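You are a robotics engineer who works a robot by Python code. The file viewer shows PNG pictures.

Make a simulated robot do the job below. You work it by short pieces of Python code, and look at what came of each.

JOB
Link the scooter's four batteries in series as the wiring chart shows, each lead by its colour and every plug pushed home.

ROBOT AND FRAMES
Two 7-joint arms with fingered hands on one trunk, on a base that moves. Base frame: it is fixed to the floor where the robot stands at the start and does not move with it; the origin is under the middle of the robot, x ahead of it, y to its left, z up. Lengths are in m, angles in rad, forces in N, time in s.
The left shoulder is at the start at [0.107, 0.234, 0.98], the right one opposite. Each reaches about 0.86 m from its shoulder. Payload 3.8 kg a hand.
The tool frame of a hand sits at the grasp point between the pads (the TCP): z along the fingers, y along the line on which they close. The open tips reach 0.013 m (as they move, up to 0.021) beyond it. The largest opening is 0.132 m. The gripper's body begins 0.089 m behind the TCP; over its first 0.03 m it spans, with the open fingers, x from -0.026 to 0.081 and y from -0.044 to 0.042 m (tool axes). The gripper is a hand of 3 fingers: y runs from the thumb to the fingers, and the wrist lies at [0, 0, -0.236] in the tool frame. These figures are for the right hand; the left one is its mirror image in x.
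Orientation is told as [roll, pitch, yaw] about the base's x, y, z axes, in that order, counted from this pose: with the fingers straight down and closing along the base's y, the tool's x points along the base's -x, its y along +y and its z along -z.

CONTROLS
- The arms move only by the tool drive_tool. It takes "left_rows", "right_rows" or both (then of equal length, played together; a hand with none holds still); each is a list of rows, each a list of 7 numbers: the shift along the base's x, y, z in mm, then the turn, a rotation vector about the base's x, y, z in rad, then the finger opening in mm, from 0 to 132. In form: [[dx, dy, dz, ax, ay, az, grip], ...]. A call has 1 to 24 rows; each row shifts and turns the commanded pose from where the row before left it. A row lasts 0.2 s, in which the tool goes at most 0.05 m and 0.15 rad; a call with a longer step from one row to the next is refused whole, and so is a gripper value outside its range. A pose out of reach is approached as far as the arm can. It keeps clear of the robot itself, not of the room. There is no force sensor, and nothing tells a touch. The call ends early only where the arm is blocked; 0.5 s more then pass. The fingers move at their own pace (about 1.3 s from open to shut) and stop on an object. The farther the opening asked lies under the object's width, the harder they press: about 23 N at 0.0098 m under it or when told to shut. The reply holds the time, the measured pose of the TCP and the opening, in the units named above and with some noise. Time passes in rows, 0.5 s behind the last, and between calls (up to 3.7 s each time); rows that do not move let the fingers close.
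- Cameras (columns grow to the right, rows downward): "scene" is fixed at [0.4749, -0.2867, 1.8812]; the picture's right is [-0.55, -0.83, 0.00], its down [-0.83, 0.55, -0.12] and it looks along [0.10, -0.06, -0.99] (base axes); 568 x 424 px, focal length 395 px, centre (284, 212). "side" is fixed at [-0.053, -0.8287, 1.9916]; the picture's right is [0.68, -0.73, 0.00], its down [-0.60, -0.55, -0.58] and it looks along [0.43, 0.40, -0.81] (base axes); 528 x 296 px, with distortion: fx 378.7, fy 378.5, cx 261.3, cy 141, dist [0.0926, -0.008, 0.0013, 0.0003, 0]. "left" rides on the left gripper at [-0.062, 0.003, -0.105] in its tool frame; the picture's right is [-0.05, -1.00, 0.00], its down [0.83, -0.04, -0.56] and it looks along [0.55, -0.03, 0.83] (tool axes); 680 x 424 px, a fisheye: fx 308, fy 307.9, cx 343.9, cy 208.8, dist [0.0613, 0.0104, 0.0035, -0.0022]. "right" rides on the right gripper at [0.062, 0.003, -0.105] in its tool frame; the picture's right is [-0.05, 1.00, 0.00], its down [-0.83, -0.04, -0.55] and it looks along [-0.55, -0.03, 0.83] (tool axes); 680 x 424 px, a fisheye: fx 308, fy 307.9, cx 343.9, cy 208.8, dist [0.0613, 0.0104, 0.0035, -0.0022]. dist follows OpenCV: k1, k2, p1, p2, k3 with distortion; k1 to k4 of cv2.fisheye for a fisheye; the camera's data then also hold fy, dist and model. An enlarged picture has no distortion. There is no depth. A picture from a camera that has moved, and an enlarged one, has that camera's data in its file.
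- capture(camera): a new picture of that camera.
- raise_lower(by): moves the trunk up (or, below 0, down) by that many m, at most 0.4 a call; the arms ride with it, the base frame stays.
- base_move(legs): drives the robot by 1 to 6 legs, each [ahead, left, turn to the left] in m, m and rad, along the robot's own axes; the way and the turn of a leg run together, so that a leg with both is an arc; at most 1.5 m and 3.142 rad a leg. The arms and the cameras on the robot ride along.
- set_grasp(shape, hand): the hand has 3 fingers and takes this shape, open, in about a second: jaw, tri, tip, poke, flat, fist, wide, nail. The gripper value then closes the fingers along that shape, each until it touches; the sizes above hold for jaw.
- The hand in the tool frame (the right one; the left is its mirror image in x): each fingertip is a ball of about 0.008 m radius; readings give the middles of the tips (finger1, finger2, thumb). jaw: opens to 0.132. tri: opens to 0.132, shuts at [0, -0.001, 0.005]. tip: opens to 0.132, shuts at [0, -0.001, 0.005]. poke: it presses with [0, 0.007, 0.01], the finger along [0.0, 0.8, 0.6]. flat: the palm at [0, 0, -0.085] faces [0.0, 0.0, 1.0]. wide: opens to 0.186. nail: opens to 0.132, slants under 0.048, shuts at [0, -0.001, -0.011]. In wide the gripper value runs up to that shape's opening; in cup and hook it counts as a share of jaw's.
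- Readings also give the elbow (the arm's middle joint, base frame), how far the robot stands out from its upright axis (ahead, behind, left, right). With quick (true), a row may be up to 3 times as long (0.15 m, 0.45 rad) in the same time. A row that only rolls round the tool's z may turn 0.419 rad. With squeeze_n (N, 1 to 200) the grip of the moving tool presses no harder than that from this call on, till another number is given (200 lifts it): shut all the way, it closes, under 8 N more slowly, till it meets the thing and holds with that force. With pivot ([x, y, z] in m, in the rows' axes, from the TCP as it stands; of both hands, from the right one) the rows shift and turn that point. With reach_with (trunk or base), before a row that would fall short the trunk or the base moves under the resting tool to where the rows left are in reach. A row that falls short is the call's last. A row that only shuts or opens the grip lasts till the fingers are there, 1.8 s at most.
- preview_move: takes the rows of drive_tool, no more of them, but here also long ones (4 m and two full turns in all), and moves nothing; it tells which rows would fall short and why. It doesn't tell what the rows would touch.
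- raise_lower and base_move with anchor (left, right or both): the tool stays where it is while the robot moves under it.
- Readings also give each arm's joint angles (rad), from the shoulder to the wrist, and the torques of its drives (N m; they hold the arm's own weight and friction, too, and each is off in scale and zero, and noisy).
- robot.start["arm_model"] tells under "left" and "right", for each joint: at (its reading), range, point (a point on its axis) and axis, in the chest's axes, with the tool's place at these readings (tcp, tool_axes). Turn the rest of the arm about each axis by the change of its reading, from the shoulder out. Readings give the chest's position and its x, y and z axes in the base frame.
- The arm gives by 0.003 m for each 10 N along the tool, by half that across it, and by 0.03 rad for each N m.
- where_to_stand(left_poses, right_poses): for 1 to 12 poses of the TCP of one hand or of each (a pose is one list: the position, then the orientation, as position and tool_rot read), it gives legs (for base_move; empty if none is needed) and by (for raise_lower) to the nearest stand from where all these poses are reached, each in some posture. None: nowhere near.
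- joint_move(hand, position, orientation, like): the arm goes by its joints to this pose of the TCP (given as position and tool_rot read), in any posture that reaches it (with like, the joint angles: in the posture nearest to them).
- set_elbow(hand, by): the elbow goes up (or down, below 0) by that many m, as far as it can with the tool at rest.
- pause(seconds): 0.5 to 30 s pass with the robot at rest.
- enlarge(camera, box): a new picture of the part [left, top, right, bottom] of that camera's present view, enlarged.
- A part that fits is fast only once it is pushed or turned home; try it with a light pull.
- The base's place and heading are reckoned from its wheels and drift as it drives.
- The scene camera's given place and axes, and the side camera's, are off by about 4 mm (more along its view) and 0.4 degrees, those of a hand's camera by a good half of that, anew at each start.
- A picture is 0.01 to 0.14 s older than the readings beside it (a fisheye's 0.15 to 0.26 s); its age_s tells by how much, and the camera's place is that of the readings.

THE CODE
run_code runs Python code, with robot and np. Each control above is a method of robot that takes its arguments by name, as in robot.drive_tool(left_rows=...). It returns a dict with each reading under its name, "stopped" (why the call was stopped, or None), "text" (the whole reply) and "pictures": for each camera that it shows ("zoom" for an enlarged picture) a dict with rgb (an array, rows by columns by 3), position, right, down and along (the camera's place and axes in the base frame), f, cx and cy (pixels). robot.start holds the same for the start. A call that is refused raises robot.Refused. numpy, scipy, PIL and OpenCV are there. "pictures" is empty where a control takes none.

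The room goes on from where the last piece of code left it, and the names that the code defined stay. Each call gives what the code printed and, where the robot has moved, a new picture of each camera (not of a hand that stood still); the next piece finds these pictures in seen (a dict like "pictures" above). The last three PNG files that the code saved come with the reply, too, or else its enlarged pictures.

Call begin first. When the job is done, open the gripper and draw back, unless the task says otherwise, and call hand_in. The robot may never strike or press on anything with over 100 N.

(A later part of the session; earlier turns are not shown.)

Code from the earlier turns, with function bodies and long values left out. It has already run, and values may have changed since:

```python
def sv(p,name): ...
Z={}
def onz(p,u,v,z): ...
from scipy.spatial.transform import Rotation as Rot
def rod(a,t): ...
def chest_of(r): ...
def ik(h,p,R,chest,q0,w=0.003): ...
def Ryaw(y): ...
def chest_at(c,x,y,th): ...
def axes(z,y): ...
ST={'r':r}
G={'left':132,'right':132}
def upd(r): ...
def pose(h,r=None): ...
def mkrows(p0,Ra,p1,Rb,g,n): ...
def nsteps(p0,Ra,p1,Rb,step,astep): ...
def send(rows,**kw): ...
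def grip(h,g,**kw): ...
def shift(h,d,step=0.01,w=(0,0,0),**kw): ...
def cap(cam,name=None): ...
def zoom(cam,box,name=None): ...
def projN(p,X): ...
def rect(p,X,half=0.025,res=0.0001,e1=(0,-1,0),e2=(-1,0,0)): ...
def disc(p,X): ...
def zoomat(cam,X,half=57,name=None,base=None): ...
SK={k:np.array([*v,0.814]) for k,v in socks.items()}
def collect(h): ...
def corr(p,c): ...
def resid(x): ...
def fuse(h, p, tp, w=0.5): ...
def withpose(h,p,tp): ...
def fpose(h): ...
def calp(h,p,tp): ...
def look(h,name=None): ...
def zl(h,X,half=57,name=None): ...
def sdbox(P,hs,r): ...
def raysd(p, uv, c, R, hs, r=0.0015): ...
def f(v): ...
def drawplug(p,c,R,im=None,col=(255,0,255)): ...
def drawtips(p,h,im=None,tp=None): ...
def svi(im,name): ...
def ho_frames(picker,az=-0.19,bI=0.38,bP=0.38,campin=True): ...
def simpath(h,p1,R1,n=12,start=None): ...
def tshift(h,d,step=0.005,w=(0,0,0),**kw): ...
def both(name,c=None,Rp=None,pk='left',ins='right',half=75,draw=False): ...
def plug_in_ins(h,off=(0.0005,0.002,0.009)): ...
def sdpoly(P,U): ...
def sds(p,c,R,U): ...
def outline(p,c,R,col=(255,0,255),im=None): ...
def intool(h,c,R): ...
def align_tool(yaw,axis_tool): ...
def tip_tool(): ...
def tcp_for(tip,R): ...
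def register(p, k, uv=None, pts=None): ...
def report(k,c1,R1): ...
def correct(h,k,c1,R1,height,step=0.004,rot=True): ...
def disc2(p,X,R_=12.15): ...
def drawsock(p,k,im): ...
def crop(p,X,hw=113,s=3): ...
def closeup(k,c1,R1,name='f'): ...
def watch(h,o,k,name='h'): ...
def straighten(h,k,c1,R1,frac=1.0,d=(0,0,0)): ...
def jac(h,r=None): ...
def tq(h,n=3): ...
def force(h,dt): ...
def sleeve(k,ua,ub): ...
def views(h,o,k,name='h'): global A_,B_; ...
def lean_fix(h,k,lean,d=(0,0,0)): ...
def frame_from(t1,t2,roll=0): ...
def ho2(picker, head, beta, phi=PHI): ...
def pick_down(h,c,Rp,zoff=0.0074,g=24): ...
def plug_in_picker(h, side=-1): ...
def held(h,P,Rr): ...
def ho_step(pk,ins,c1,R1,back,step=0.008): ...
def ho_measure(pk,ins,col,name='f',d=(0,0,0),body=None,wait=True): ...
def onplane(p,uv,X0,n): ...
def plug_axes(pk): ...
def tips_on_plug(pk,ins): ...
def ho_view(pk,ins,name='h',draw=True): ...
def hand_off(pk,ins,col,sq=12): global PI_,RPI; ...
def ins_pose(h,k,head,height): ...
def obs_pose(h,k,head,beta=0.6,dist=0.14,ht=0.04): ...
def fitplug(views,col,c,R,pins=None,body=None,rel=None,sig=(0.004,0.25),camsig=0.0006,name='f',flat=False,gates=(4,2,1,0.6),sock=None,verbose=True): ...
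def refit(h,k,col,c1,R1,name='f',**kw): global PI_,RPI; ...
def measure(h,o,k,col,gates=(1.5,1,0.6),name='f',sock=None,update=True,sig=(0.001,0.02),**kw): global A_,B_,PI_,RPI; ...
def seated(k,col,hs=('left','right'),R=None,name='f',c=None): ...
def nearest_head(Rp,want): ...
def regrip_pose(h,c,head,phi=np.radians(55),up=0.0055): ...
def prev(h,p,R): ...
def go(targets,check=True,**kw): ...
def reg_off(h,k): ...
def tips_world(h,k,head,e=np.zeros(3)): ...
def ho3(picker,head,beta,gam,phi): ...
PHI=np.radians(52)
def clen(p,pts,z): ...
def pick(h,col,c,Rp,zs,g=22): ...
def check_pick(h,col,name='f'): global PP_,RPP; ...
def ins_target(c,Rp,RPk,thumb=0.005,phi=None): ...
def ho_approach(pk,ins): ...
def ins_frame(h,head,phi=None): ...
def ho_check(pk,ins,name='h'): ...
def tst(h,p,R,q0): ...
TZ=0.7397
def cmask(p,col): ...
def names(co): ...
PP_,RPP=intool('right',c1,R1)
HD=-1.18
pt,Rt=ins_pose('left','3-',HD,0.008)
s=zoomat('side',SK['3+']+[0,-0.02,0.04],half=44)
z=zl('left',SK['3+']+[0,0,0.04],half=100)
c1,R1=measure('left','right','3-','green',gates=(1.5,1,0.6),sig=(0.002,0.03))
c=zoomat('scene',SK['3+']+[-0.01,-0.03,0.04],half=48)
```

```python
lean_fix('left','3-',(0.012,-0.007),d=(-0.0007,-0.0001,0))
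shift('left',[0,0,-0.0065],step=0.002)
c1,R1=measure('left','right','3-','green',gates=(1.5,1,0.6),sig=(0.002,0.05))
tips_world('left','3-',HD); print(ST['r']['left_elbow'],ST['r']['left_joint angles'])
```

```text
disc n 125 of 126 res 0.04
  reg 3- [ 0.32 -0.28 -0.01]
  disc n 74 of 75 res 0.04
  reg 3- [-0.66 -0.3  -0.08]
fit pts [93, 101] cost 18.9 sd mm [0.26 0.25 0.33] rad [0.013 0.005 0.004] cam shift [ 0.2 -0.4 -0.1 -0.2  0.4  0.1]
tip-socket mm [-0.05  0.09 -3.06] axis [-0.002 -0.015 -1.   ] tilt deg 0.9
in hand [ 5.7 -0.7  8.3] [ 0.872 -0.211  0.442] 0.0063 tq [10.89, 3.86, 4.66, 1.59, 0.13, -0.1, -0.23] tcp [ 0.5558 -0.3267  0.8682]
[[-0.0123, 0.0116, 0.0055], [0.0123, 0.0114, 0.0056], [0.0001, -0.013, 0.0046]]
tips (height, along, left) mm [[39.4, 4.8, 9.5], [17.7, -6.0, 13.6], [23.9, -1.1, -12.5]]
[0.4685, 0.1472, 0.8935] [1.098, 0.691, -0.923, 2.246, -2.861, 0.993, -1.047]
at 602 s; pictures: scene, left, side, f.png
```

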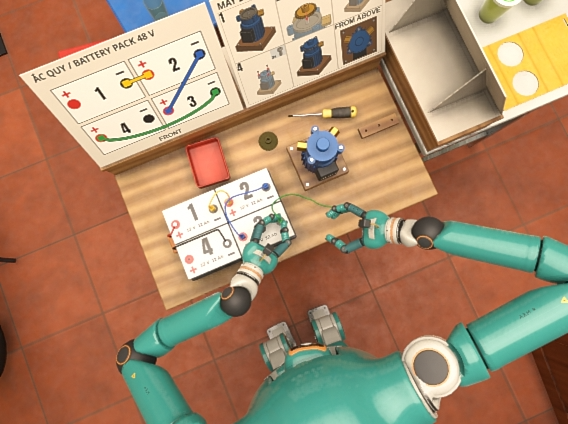

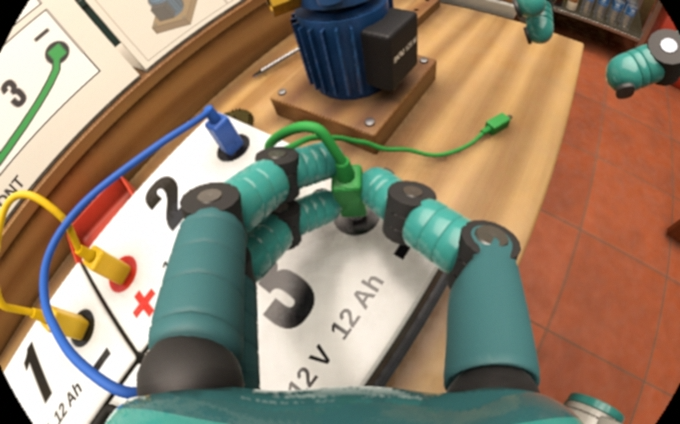

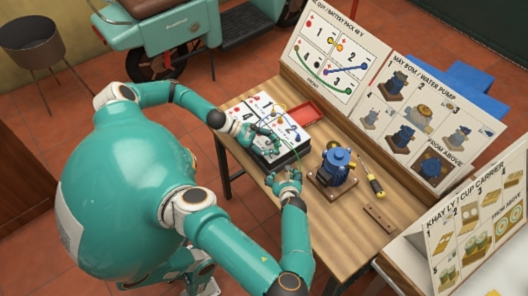

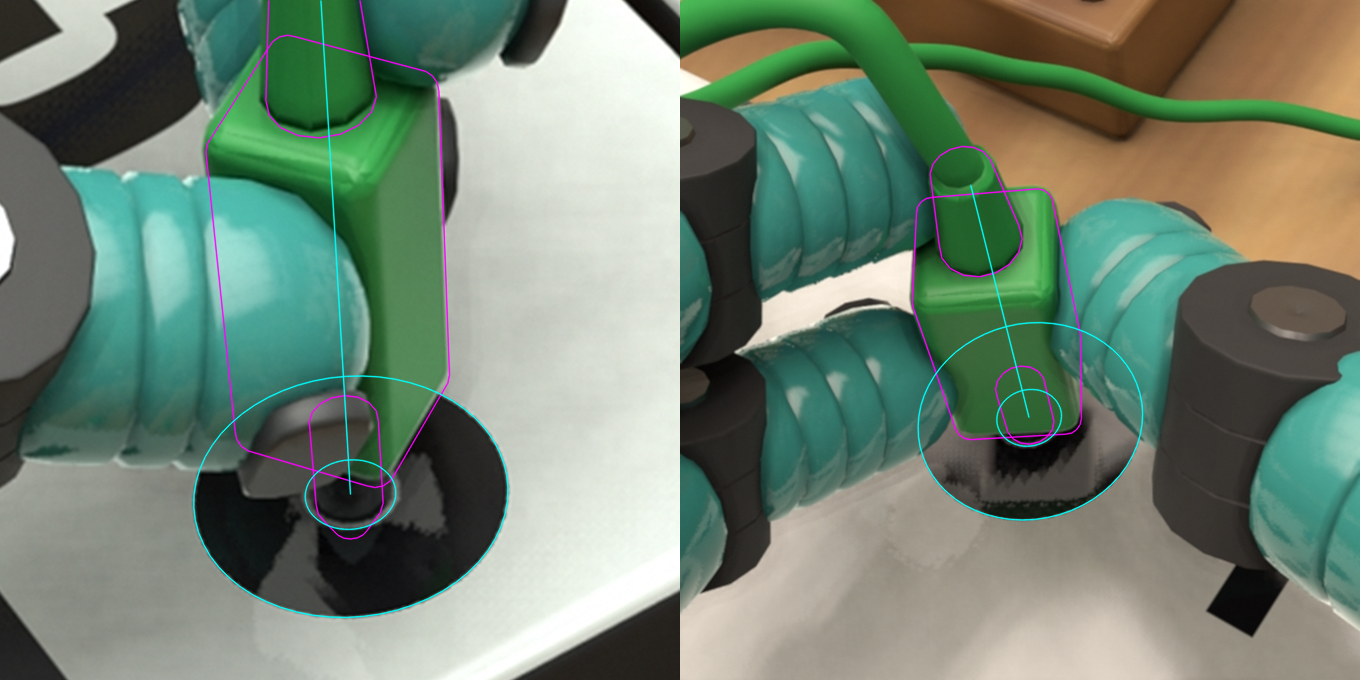

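```python
print(robot.preview_move(left_rows=[[0,0,-2,0,0,0,0]]*8)['text'].split('\n')[0])
shift('left',[0,-0.0002,-0.005],step=0.0017)
c1,R1=measure('left','right','3-','green',gates=(1.5,1,0.6),sig=(0.002,0.05),sock='3-')
tips_world('left','3-',HD); print(ST['r']['left_elbow'],ST['r']['left_joint angles'])
```

```text
every row is in reach
  disc n 115 of 118 res 0.04
  reg 3- [ 0.21 -0.05  0.11]
  disc n 69 of 70 res 0.04
  reg 3- [-0.15  0.07 -0.09]
fit pts [92, 103] cost 19.3 sd mm [0.18 0.18 0.33] rad [0.013 0.005 0.004] cam shift [ 0.2 -0.5 -0.1 -0.2  0.3  0.1]
tip-socket mm [ 0.06  0.   -5.38] axis [ 0.009 -0.015 -1.   ] tilt deg 1.0
in hand [ 5.3 -0.4  7.8] [ 0.874 -0.203  0.441] 0.0063 tq [7.94, 3.9, 2.05, 0.86, 0.93, 0.66, -0.2] tcp [ 0.5551 -0.3275  0.8652]
[[-0.0123, 0.0116, 0.0055], [0.0123, 0.0114, 0.0056], [0.0003, -0.0121, 0.0041]]
tips (height, along, left) mm [[36.4, 5.2, 8.5], [14.7, -5.5, 12.6], [21.1, -1.2, -12.6]]
[0.4583, 0.1448, 0.8701] [1.044, 0.654, -0.874, 2.243, -2.857, 1.0, -1.119]
at 603 s; pictures: scene, side, f.png
```

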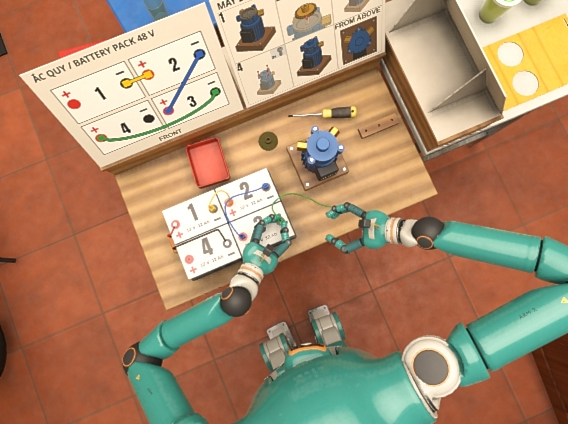

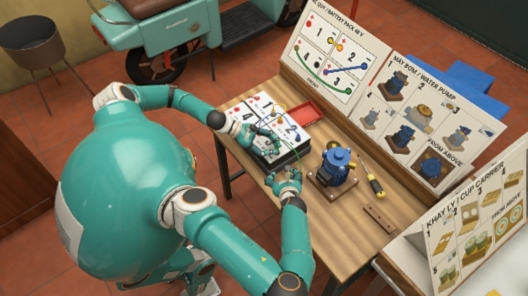

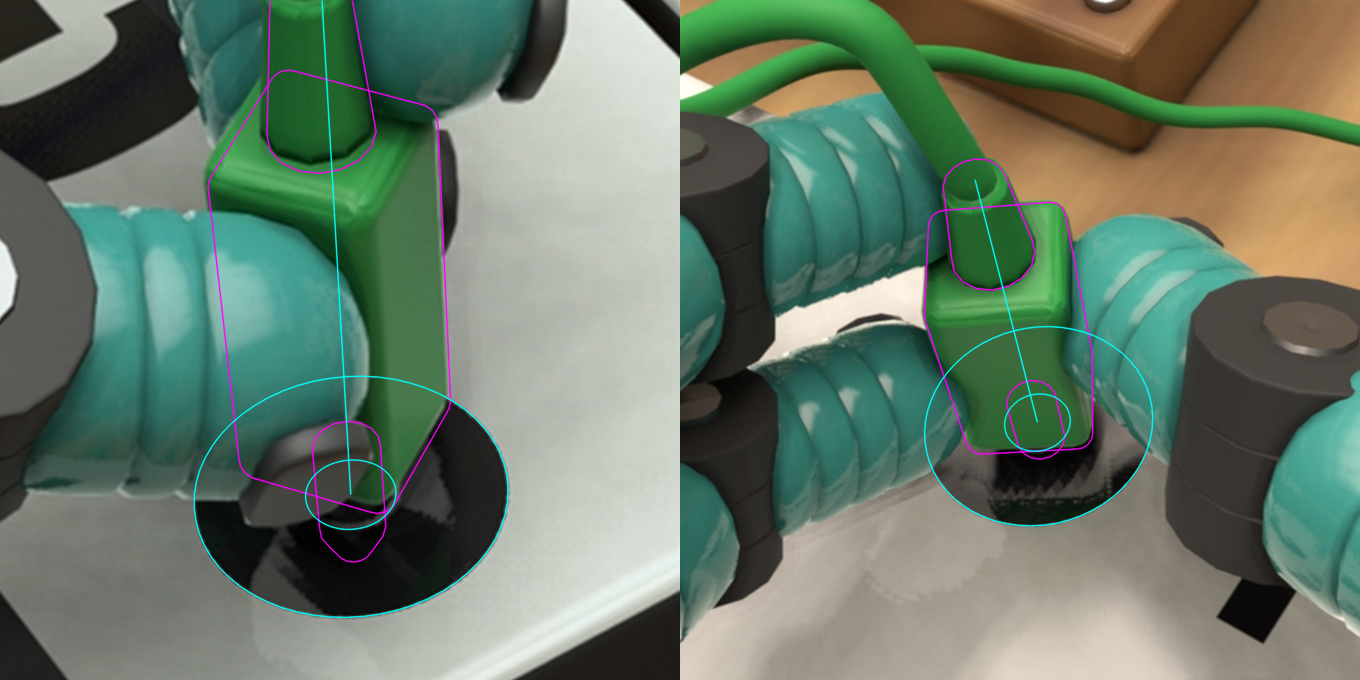

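```python
shift('left',[0.0001,-0.0002,-0.006],step=0.002)
c1,R1=measure('left','right','3-','green',gates=(1.5,1,0.6),sig=(0.002,0.05),sock='3-')
tips_world('left','3-',HD); print(ST['r']['left_elbow'],ST['r']['left_joint angles'])
```

```text
disc n 100 of 100 res 0.03
  reg 3- [ 0.12 -0.24 -0.11]
  disc n 56 of 57 res 0.04
  reg 3- [-0.89 -0.45 -0.1 ]
fit pts [87, 108] cost 13.6 sd mm [0.18 0.18 0.33] rad [0.012 0.004 0.005] cam shift [ 0.2 -0.3 -0.  -0.2  0.3  0. ]
tip-socket mm [-0.04 -0.11 -9.58] axis [-0.003 -0.011 -1.   ] tilt deg 0.6
in hand [ 5.6 -0.   8.2] [ 0.877 -0.213  0.432] 0.0067 tq [7.14, 3.93, 1.18, 0.32, 1.22, 1.02, -0.22] tcp [ 0.5555 -0.3271  0.8614]
[[-0.0123, 0.0116, 0.0055], [0.0123, 0.0114, 0.0056], [0.0003, -0.0121, 0.0041]]
tips (height, along, left) mm [[32.6, 5.0, 8.9], [10.9, -5.7, 13.2], [17.2, -1.4, -12.1]]
[0.4436, 0.1435, 0.8624] [1.002, 0.625, -0.846, 2.231, -2.861, 0.997, -1.169]
at 605 s; pictures: scene, left, side, f.png
```

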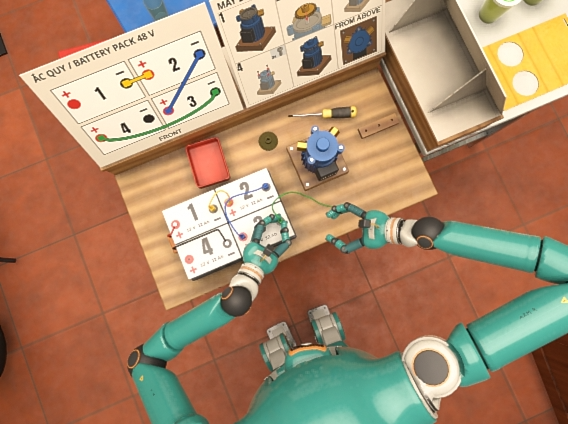

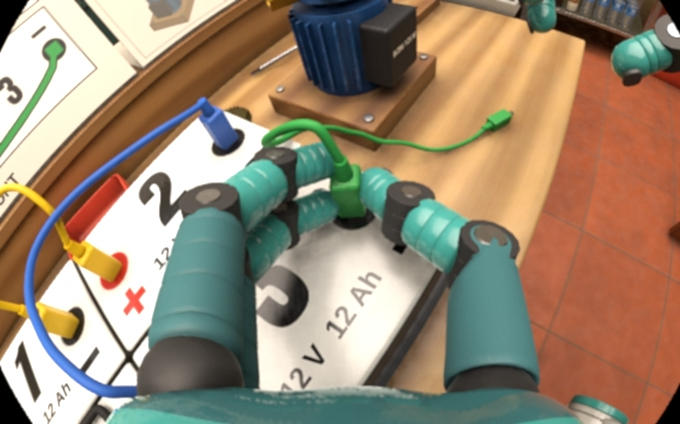

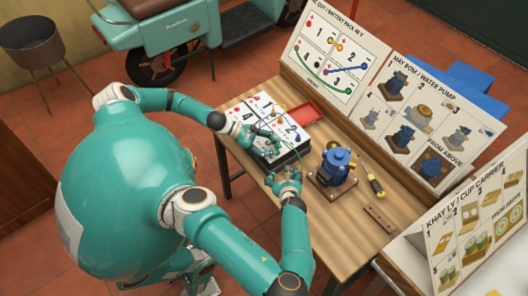

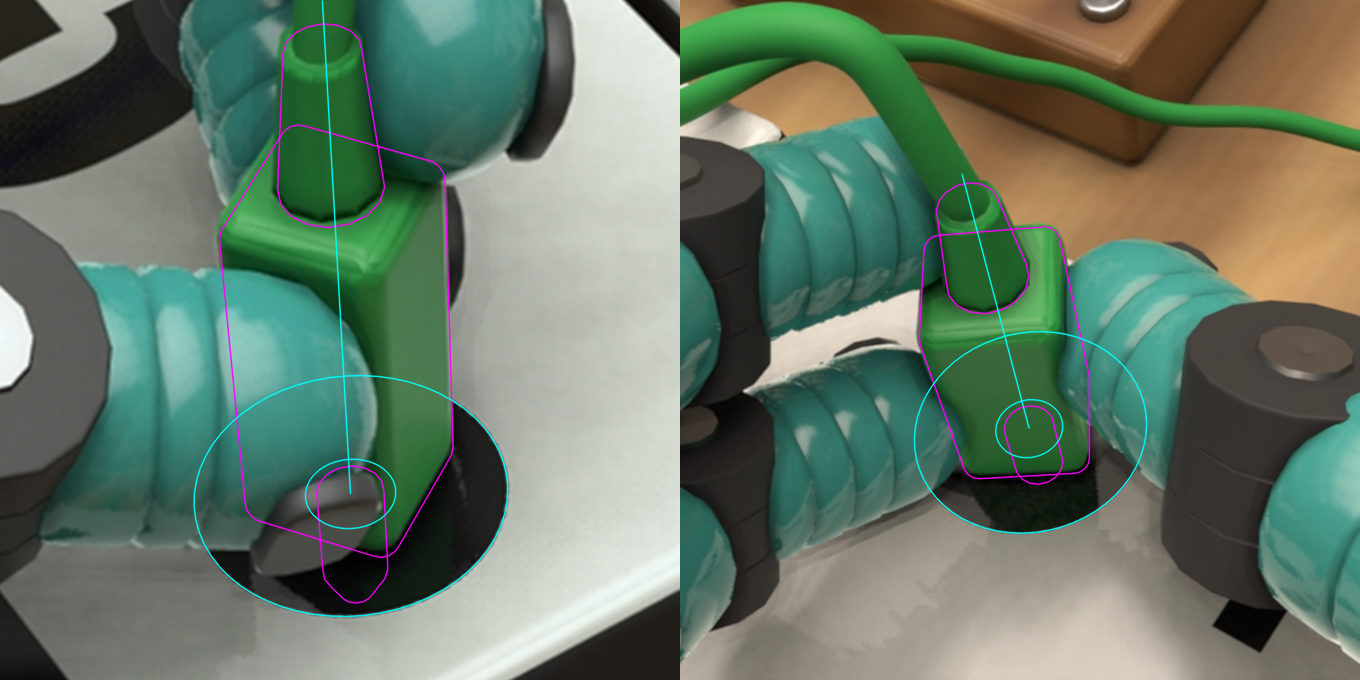

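```python
shift('left',[0,0,-0.004],step=0.002)
c1,R1=measure('left','right','3-','green',gates=(1.5,1,0.6),sig=(0.002,0.05),sock='3-',name='f0')
shift('left',[0,0,0.0075],step=0.002); print(tq('left',1), fpose('left')[0])
grip('left',16); grip('left',26); print(fpose('left')[0])
shift('left',[0,0,0.004],step=0.002)
hd=np.array([np.cos(HD),np.sin(HD),0]); lf=np.array([-hd[1],hd[0],0])
shift('left',-0.025*hd+[0,0,0.02]-0.003*lf,step=0.005)
shift('left',-0.02*hd+[0,0,0.04],step=0.008)
upd(robot.pause(seconds=0.5))
cs,Rs=seated('3-','green',R=R1)
c=zoomat('scene',[0.53,-0.38,0.85],half=80); sv(c,'c.png'); Z['c7']=c
```

```text
disc n 94 of 94 res 0.03
  reg 3- [ 0.28 -0.29 -0.04]
  disc n 56 of 57 res 0.04
  reg 3- [-0.81 -0.16 -0.22]
fit pts [86, 110] cost 15.3 sd mm [0.18 0.18 0.33] rad [0.012 0.004 0.005] cam shift [ 0.2 -0.3 -0.  -0.2  0.4  0. ]
tip-socket mm [ -0.06  -0.02 -10.45] axis [-0.007  0.003 -1.   ] tilt deg 0.4
in hand [5.4 0.2 7.8] [ 0.885 -0.212  0.414] 0.0069 tq [4.34, 4.24, -1.53, -0.94, 1.98, 2.02, -0.17] tcp [ 0.5554 -0.3279  0.8602]
[[-0.0123, 0.0116, 0.0055], [0.0123, 0.0114, 0.0056], [0.0003, -0.0121, 0.0041]]
[10.25  3.19  4.01  1.87  0.25 -0.34 -0.2 ] [ 0.5551 -0.3277  0.8603]
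[ 0.5552 -0.328   0.8583]
  disc n 139 of 140 res 0.05
  reg 3- [-0.67 -0.72  0.17]
  disc n 131 of 131 res 0.03
  reg 3- [ 0.32 -0.3  -0.03]
3- score 342 front face over the top mm -0.37
tip-socket mm [  0.23   0.09 -10.32] axis [ 0.004  0.003 -1.   ] tilt deg 0.3
at 614 s; pictures: scene, left, side, f0.png, f.png, c.png
```

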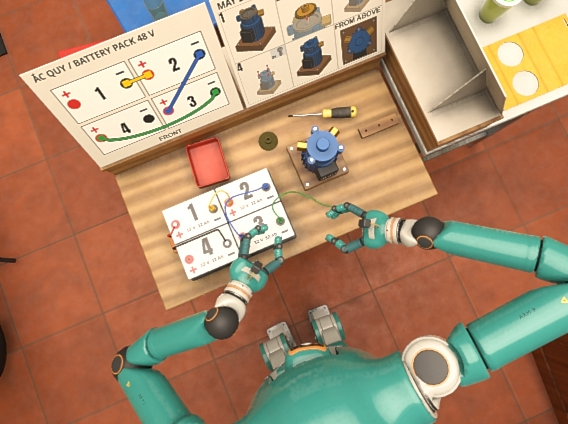

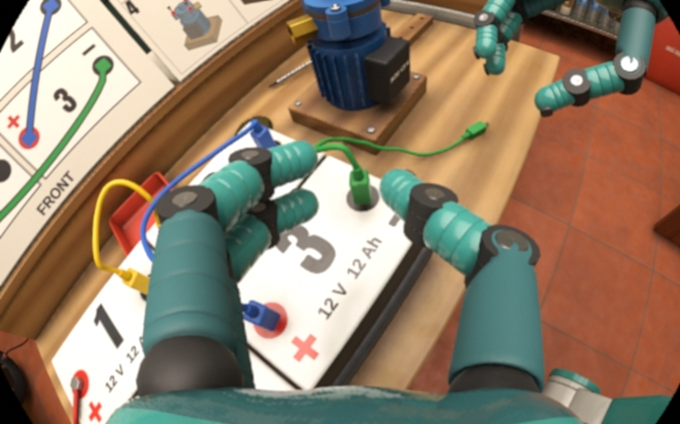

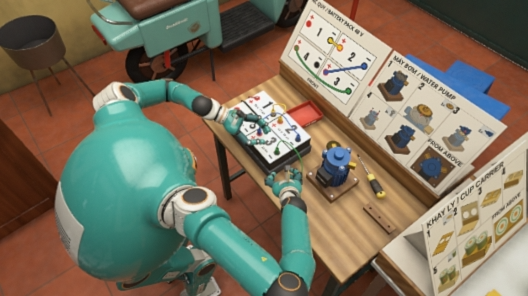

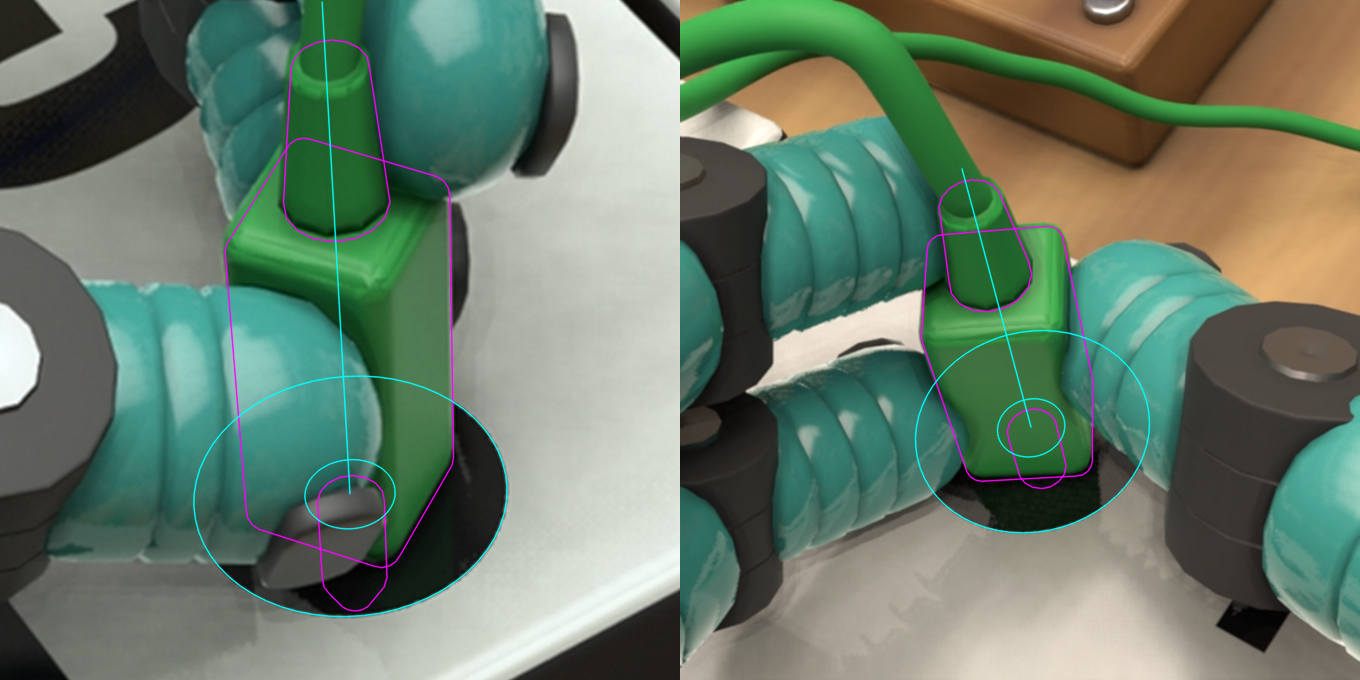

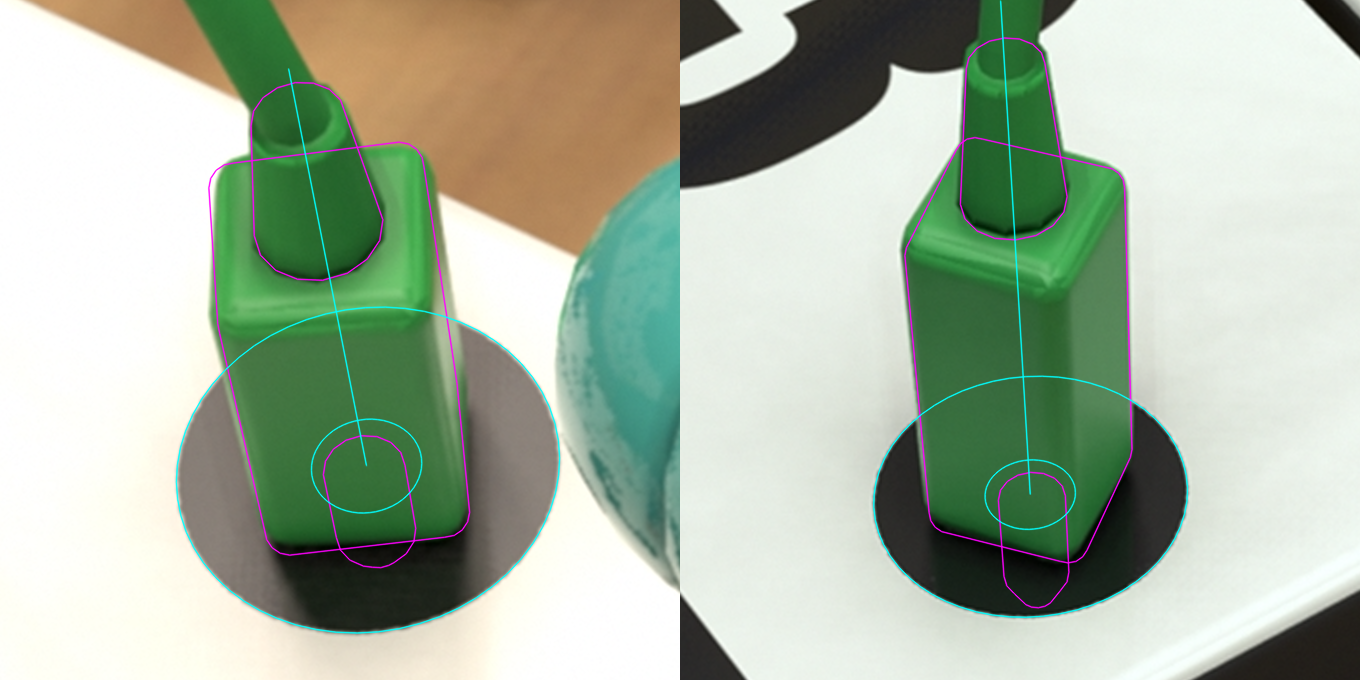

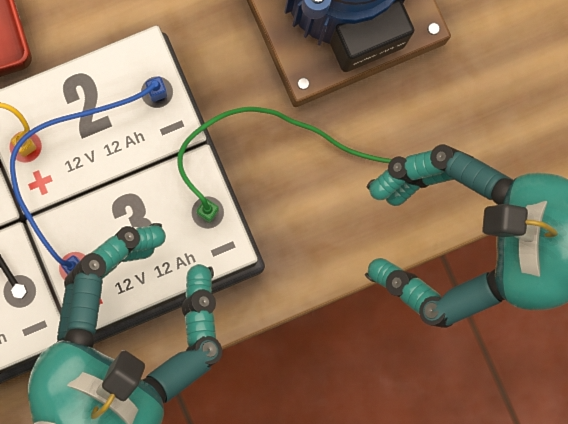

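```python
p,R=fpose('left')
go({'left':(p+[0.03,0.02,0.07],None)},step=0.015)
go({'left':([0.61,-0.16,1.06],ins_frame('left',-1.45))},quiet=False); print(ST['r']['left_elbow'])
rr=look('right'); sv(rr,'r0.png')
p,R=fpose('right'); G['right']=24
go({'right':([0.47,-0.53,0.92],None)})
go({'right':([0.47,-0.54,0.86],Ryaw(-2.15))},quiet=False); upd(robot.pause(seconds=0.5))
za=zl('right',[0.475,-0.545,TZ],half=90); sv(za,'r.png')
```

```text
left at [ 0.5641 -0.267   0.9949] err mm [-2.4 -0.8  2. ] rad [ 0.001  0.001 -0.   ] q [1.2, 0.82, -0.56, 2.44, -2.41, 1.23, -1.13] open 0.0265
left at [ 0.6091 -0.161   1.059 ] err mm [-0.9 -1.  -1. ] rad [-0.002 -0.002  0.005] q [1.28, 1.13, -0.24, 2.04, -1.39, 1.29, -1.72] open 0.0266
[0.4867, 0.2475, 1.0295]
right at [ 0.4693 -0.5424  0.859 ] err mm [-0.7 -2.4 -1. ] rad [-0.006  0.003  0.001] q [1.83, 1.61, -1.48, 2.14, 1.67, -1.33, 1.31] open 0.0231
at 622 s; pictures: scene, right, left, side, r0.png, r.png
```

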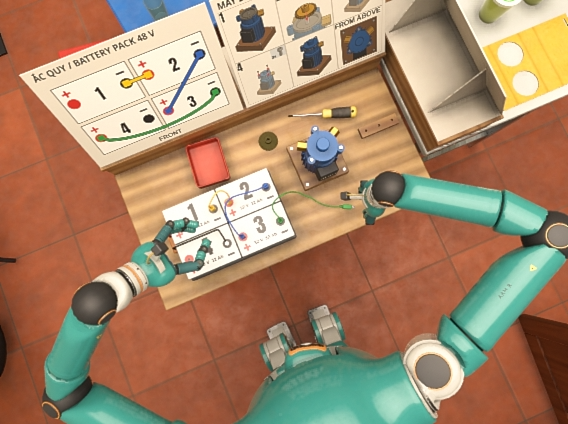

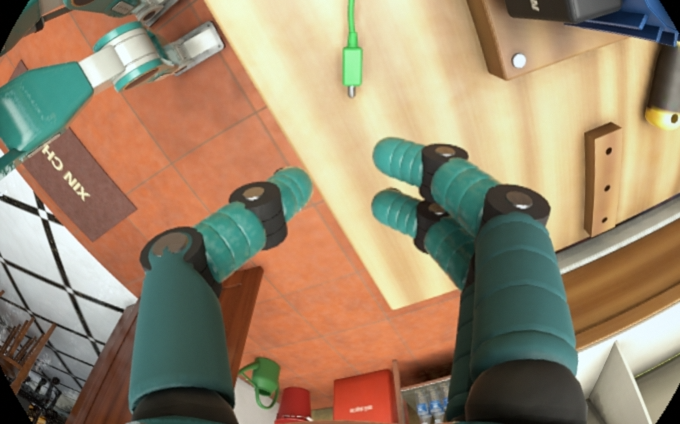

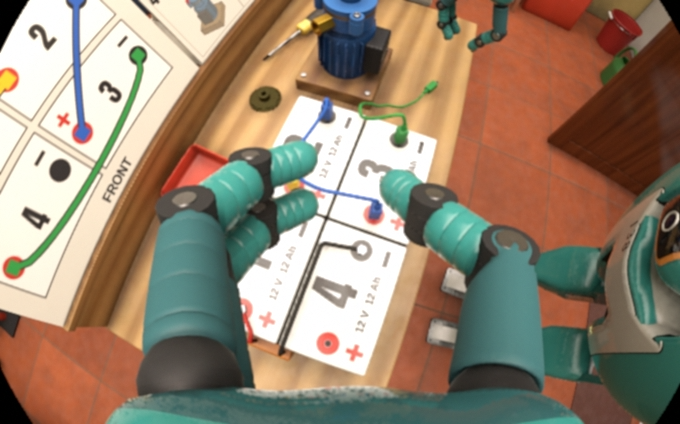

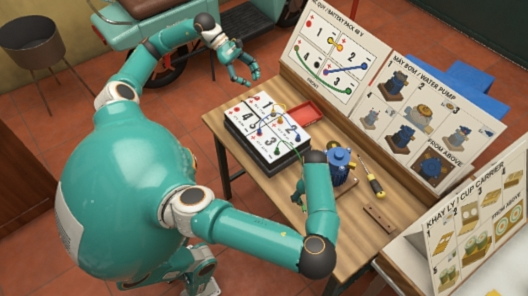

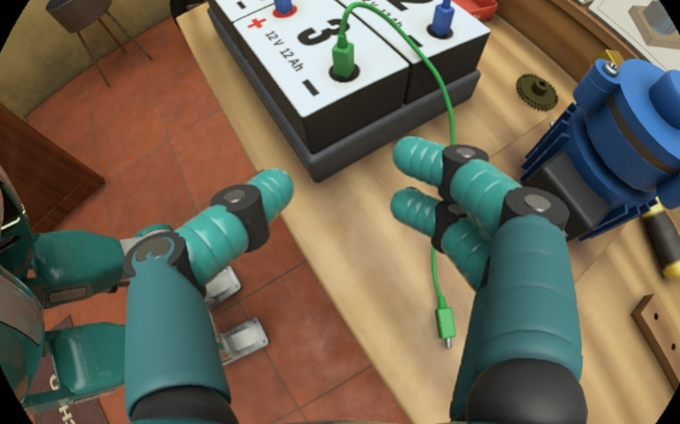

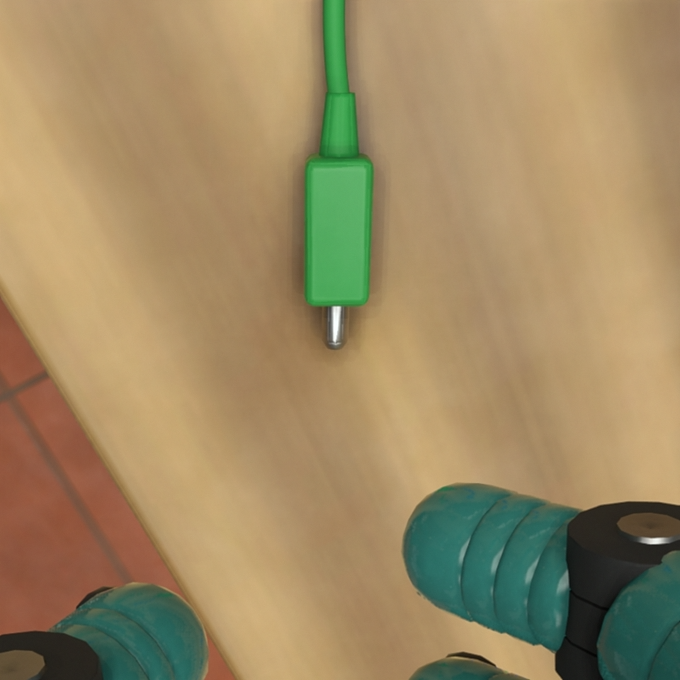

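```python
cg,Rg=frame_from(onz(za,335,346,TZ+0.0064),onz(za,340,94,TZ+0.0064))
cg,Rg=fitplug([za],'green',cg,Rg,camsig=0.0001,flat=TZ+0.0064,gates=(3,1.5,1,0.6),name=None); print(cg,np.arctan2(Rg[1,0],Rg[0,0]))
pick('right','green',cg,Rg,TZ)
shift('right',[0.001,0.003,0.016],step=0.006)
check_pick('right','green')
```

```text
fit pts [122] cost 9.7 sd mm [0.12 0.12 0.19] rad [0.008 0.01  0.003] cam shift [-0. -0.  0.]
[ 0.4924 -0.5208  0.746 ] -2.212536463713845
fit pts [198] cost 9.0 sd mm [0.13 0.13 0.18] rad [0.008 0.01  0.003] cam shift [ 0.  0. -0.]
[ 0.4919 -0.5212  0.7462] [-0.0003  0.0013  0.0309]
at [ 0.4943 -0.5209  0.7551] [-0.0017 -0.0017  0.0089]
0.0095 [[0.0122, 0.012, 0.0048], [-0.0126, 0.0121, 0.0051], [0.0003, -0.0145, 0.0035]]
fit pts [169] cost 7.5 sd mm [0.21 0.23 0.5 ] rad [0.01  0.026 0.003] cam shift [ 0.  0. -0.]
[-0.6937 -0.7069  7.3587] [[-0.9995  0.0174 -0.0248]
 [ 0.0176  0.9998 -0.008 ]
 [ 0.0246 -0.0084 -0.9997]] 0.009
at 629 s; pictures: scene, right, side, f0.png, f.png
```

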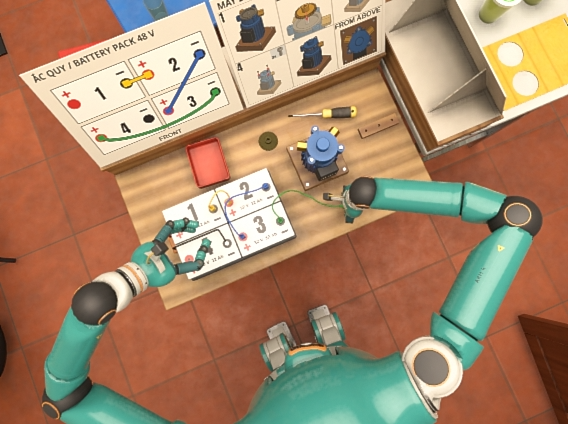

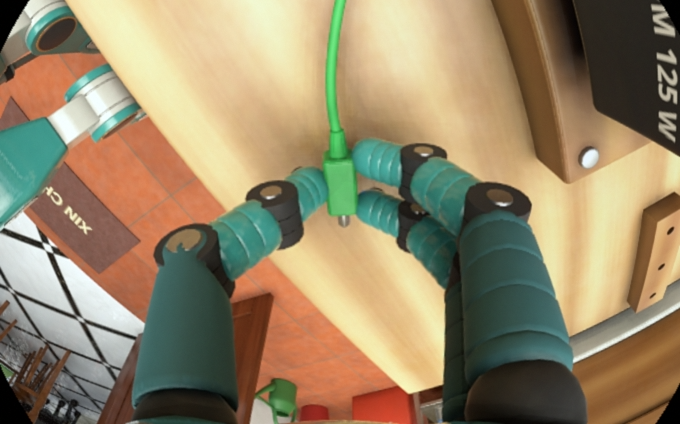

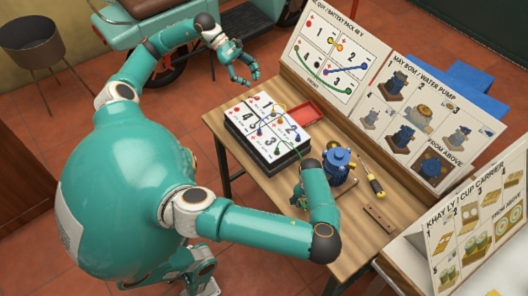

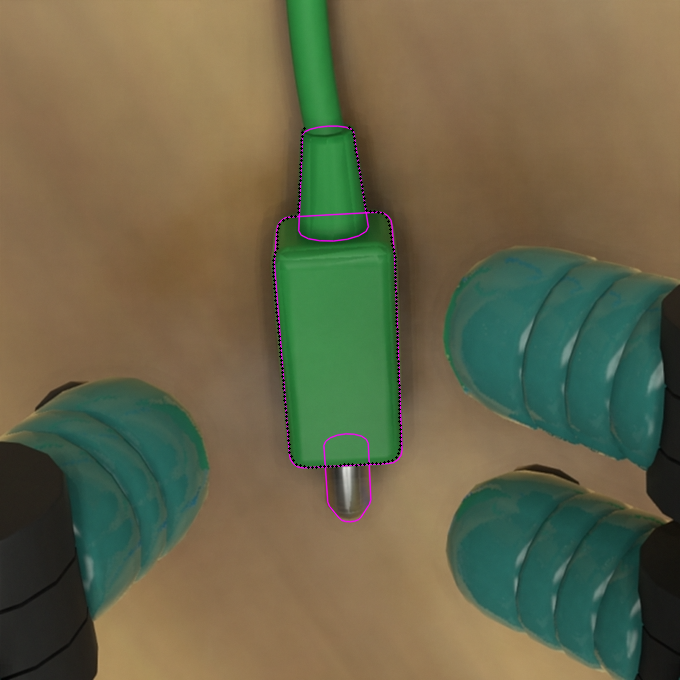

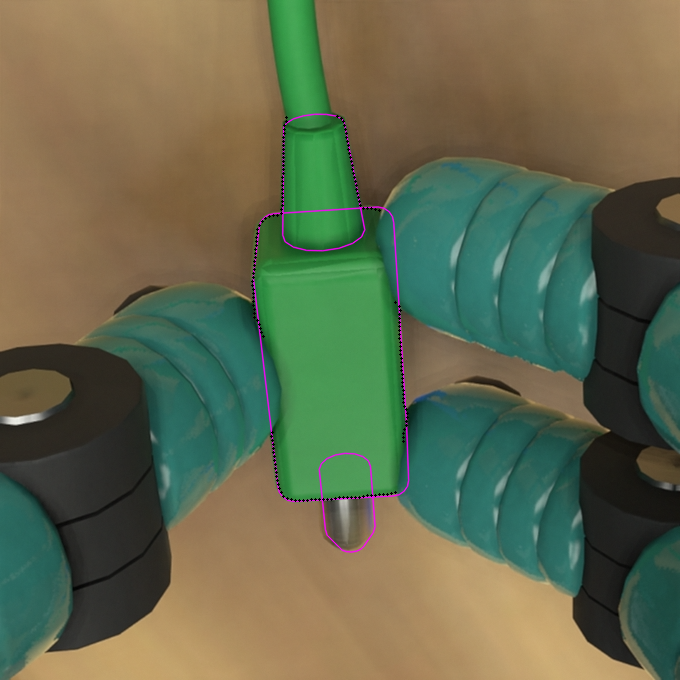

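```python
RP,RI,a=ho3('right',0.8,0.6,0.3,PHI); Rst=fpose('right')[1]; wv=Rot.from_matrix(RP@Rst.T).as_rotvec()
H=np.array([0.565,-0.32,1.075])
for P,fr in (((0.485,-0.53,0.86),0.0),((0.49,-0.51,0.96),0.3),((0.52,-0.43,1.04),0.7)):
    go({'right':(np.array(P),Rot.from_rotvec(wv*fr).as_matrix()@Rst)},step=0.012,quiet=False)
c=zoomat('scene',[0.56,-0.38,0.95],half=80); sv(c,'c.png')
s=zoomat('side',[0.56,-0.38,0.95],half=70); sv(s,'s.png')
print(prev('right',H-RP@PP_,RP))
```

```text
right at [ 0.4857 -0.5284  0.8595] err mm [ 0.7  1.6 -0.5] rad [ 0. -0.  0.] q [1.81, 1.55, -1.44, 2.1, 1.66, -1.34, 1.4] open 0.009
right at [ 0.4898 -0.5123  0.9596] err mm [-0.2 -2.3 -0.4] rad [-0.005  0.001 -0.   ] q [1.88, 1.75, -1.27, 2.13, 1.95, -1.26, 1.37] open 0.0073
right at [ 0.5212 -0.4296  1.0395] err mm [ 1.2  0.4 -0.5] rad [ 0.005 -0.002  0.002] q [1.91, 1.78, -1.16, 2.21, 2.07, -0.95, 1.6] open 0.0073
every row is in reach
at 636 s; pictures: scene, right, side, c.png, s.png
```

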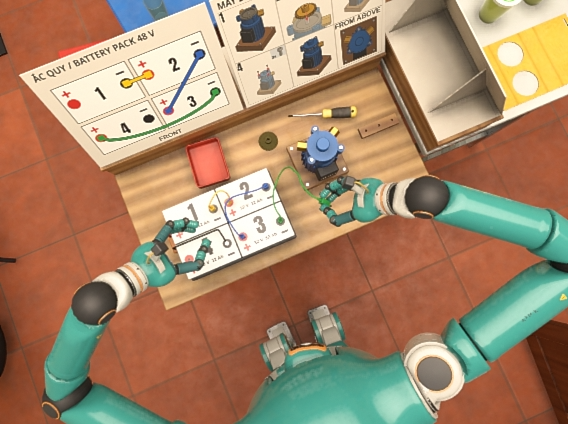

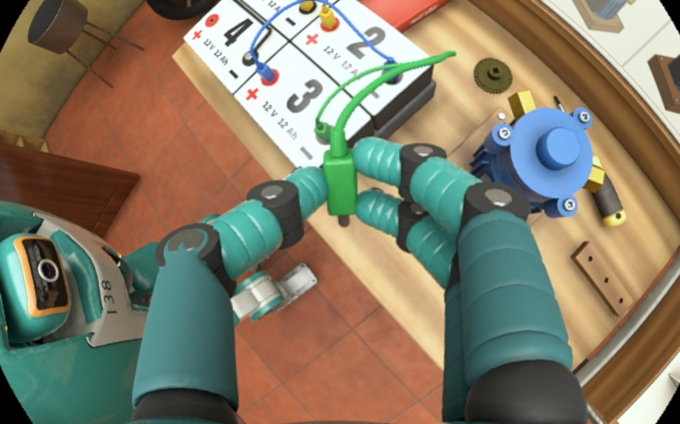

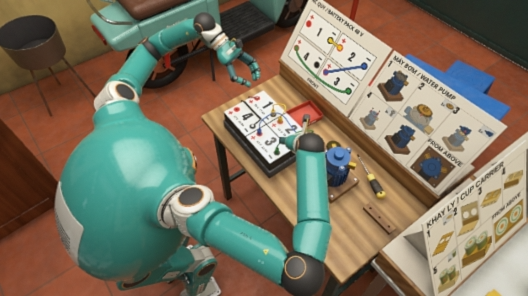

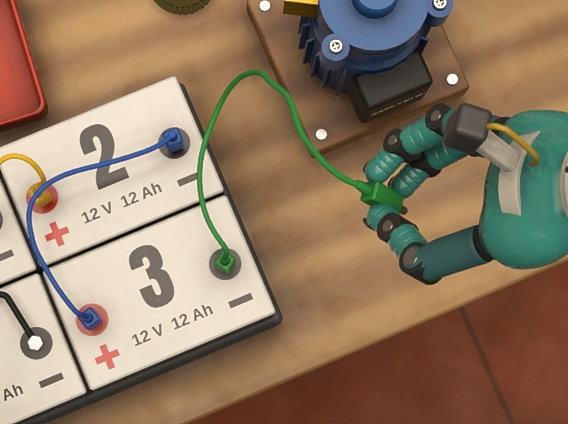

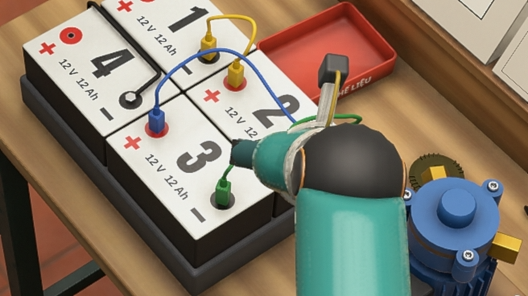

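```python
go({'right':(H-RP@PP_,RP)},step=0.01,astep=0.06,quiet=False); upd(robot.pause(seconds=1.0))
check_pick('right','green'); print(ST['r']['right_fingertips'])
c=zoomat('scene',[0.6,-0.33,0.95],half=80); sv(c,'c.png')
c,Rp=held('right',PP_,RPP); pI,RI=ins_target(c,Rp,fpose('right')[1]); print(pI,RI,prev('left',pI-0.08*RI[:,2],RI))
```

```text
right at [ 0.5615 -0.3244  1.0805] err mm [-0.1  0.4  1. ] rad [-0.002  0.003  0.003] q [2.04, 1.58, -1.24, 2.31, 1.67, -0.65, 2.22] open 0.0073
fit pts [161] cost 8.5 sd mm [0.15 0.28 0.45] rad [0.017 0.027 0.004] cam shift [ 0. -0.  0.]
[-0.6996 -0.7024  7.6656] [[-0.9998  0.009  -0.0195]
 [ 0.009   0.9999  0.0045]
 [ 0.0195  0.0043 -0.9998]] 0.0073
[[0.0122, 0.012, 0.0048], [-0.0126, 0.0121, 0.0051], [0.0, -0.0124, 0.0042]]
[ 0.5674 -0.3151  1.0831] [[-0.8079  0.5804  0.1026]
 [ 0.3384  0.5993 -0.7255]
 [-0.4825 -0.5514 -0.6806]] every row is in reach
at 640 s; pictures: scene, right, side, f.png, c.png
```

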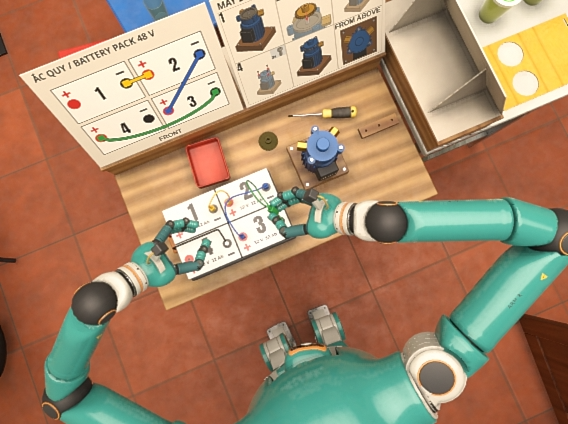

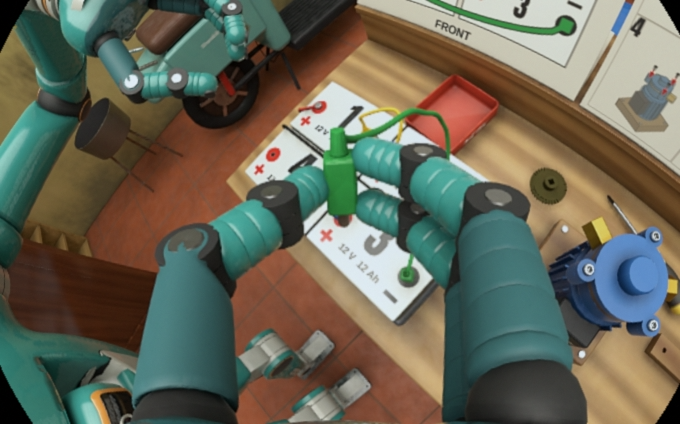

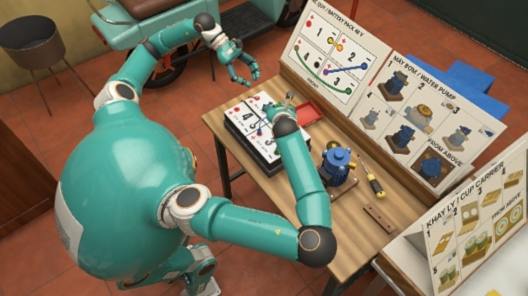

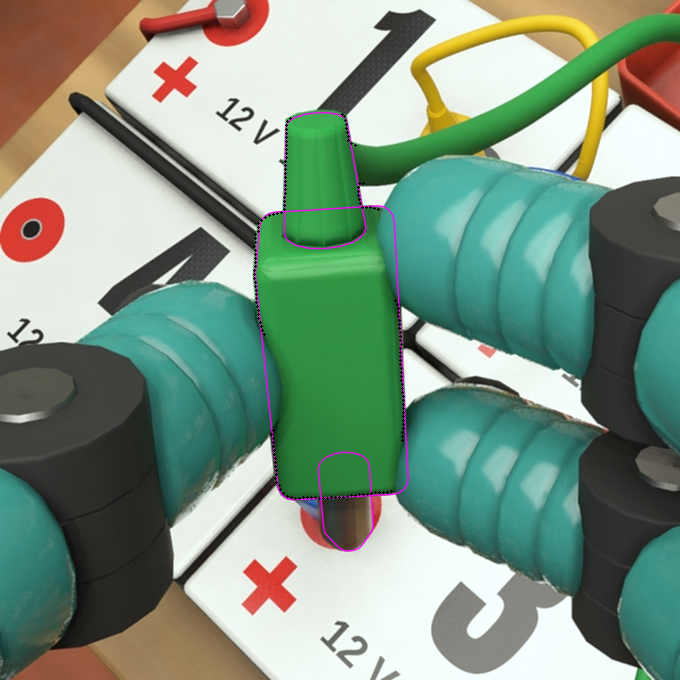

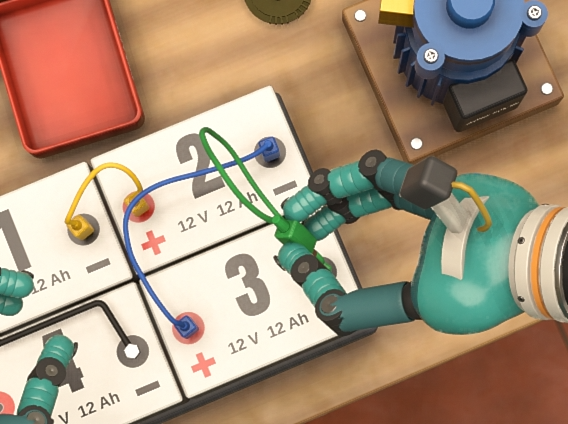

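```python
G['left']=30
go({'left':(pI-0.11*RI[:,2]+[0,0.02,0],RI)},quiet=False); upd(robot.pause(seconds=0.5))
c,Rp=held('right',PP_,RPP); za=zl('right',c,half=110); zb=zl('left',c,half=70)
svi(np.hstack([za['rgb'],zb['rgb']]).astype('uint8'),'f')
```

```text
left at [ 0.5568 -0.2166  1.1564] err mm [ 0.7 -1.3 -1.5] rad [0.003 0.002 0.002] q [1.76, 1.06, -0.44, 2.01, -1.35, 1.44, -0.52] open 0.0303
at 643 s; pictures: scene, left, side, f.png
```

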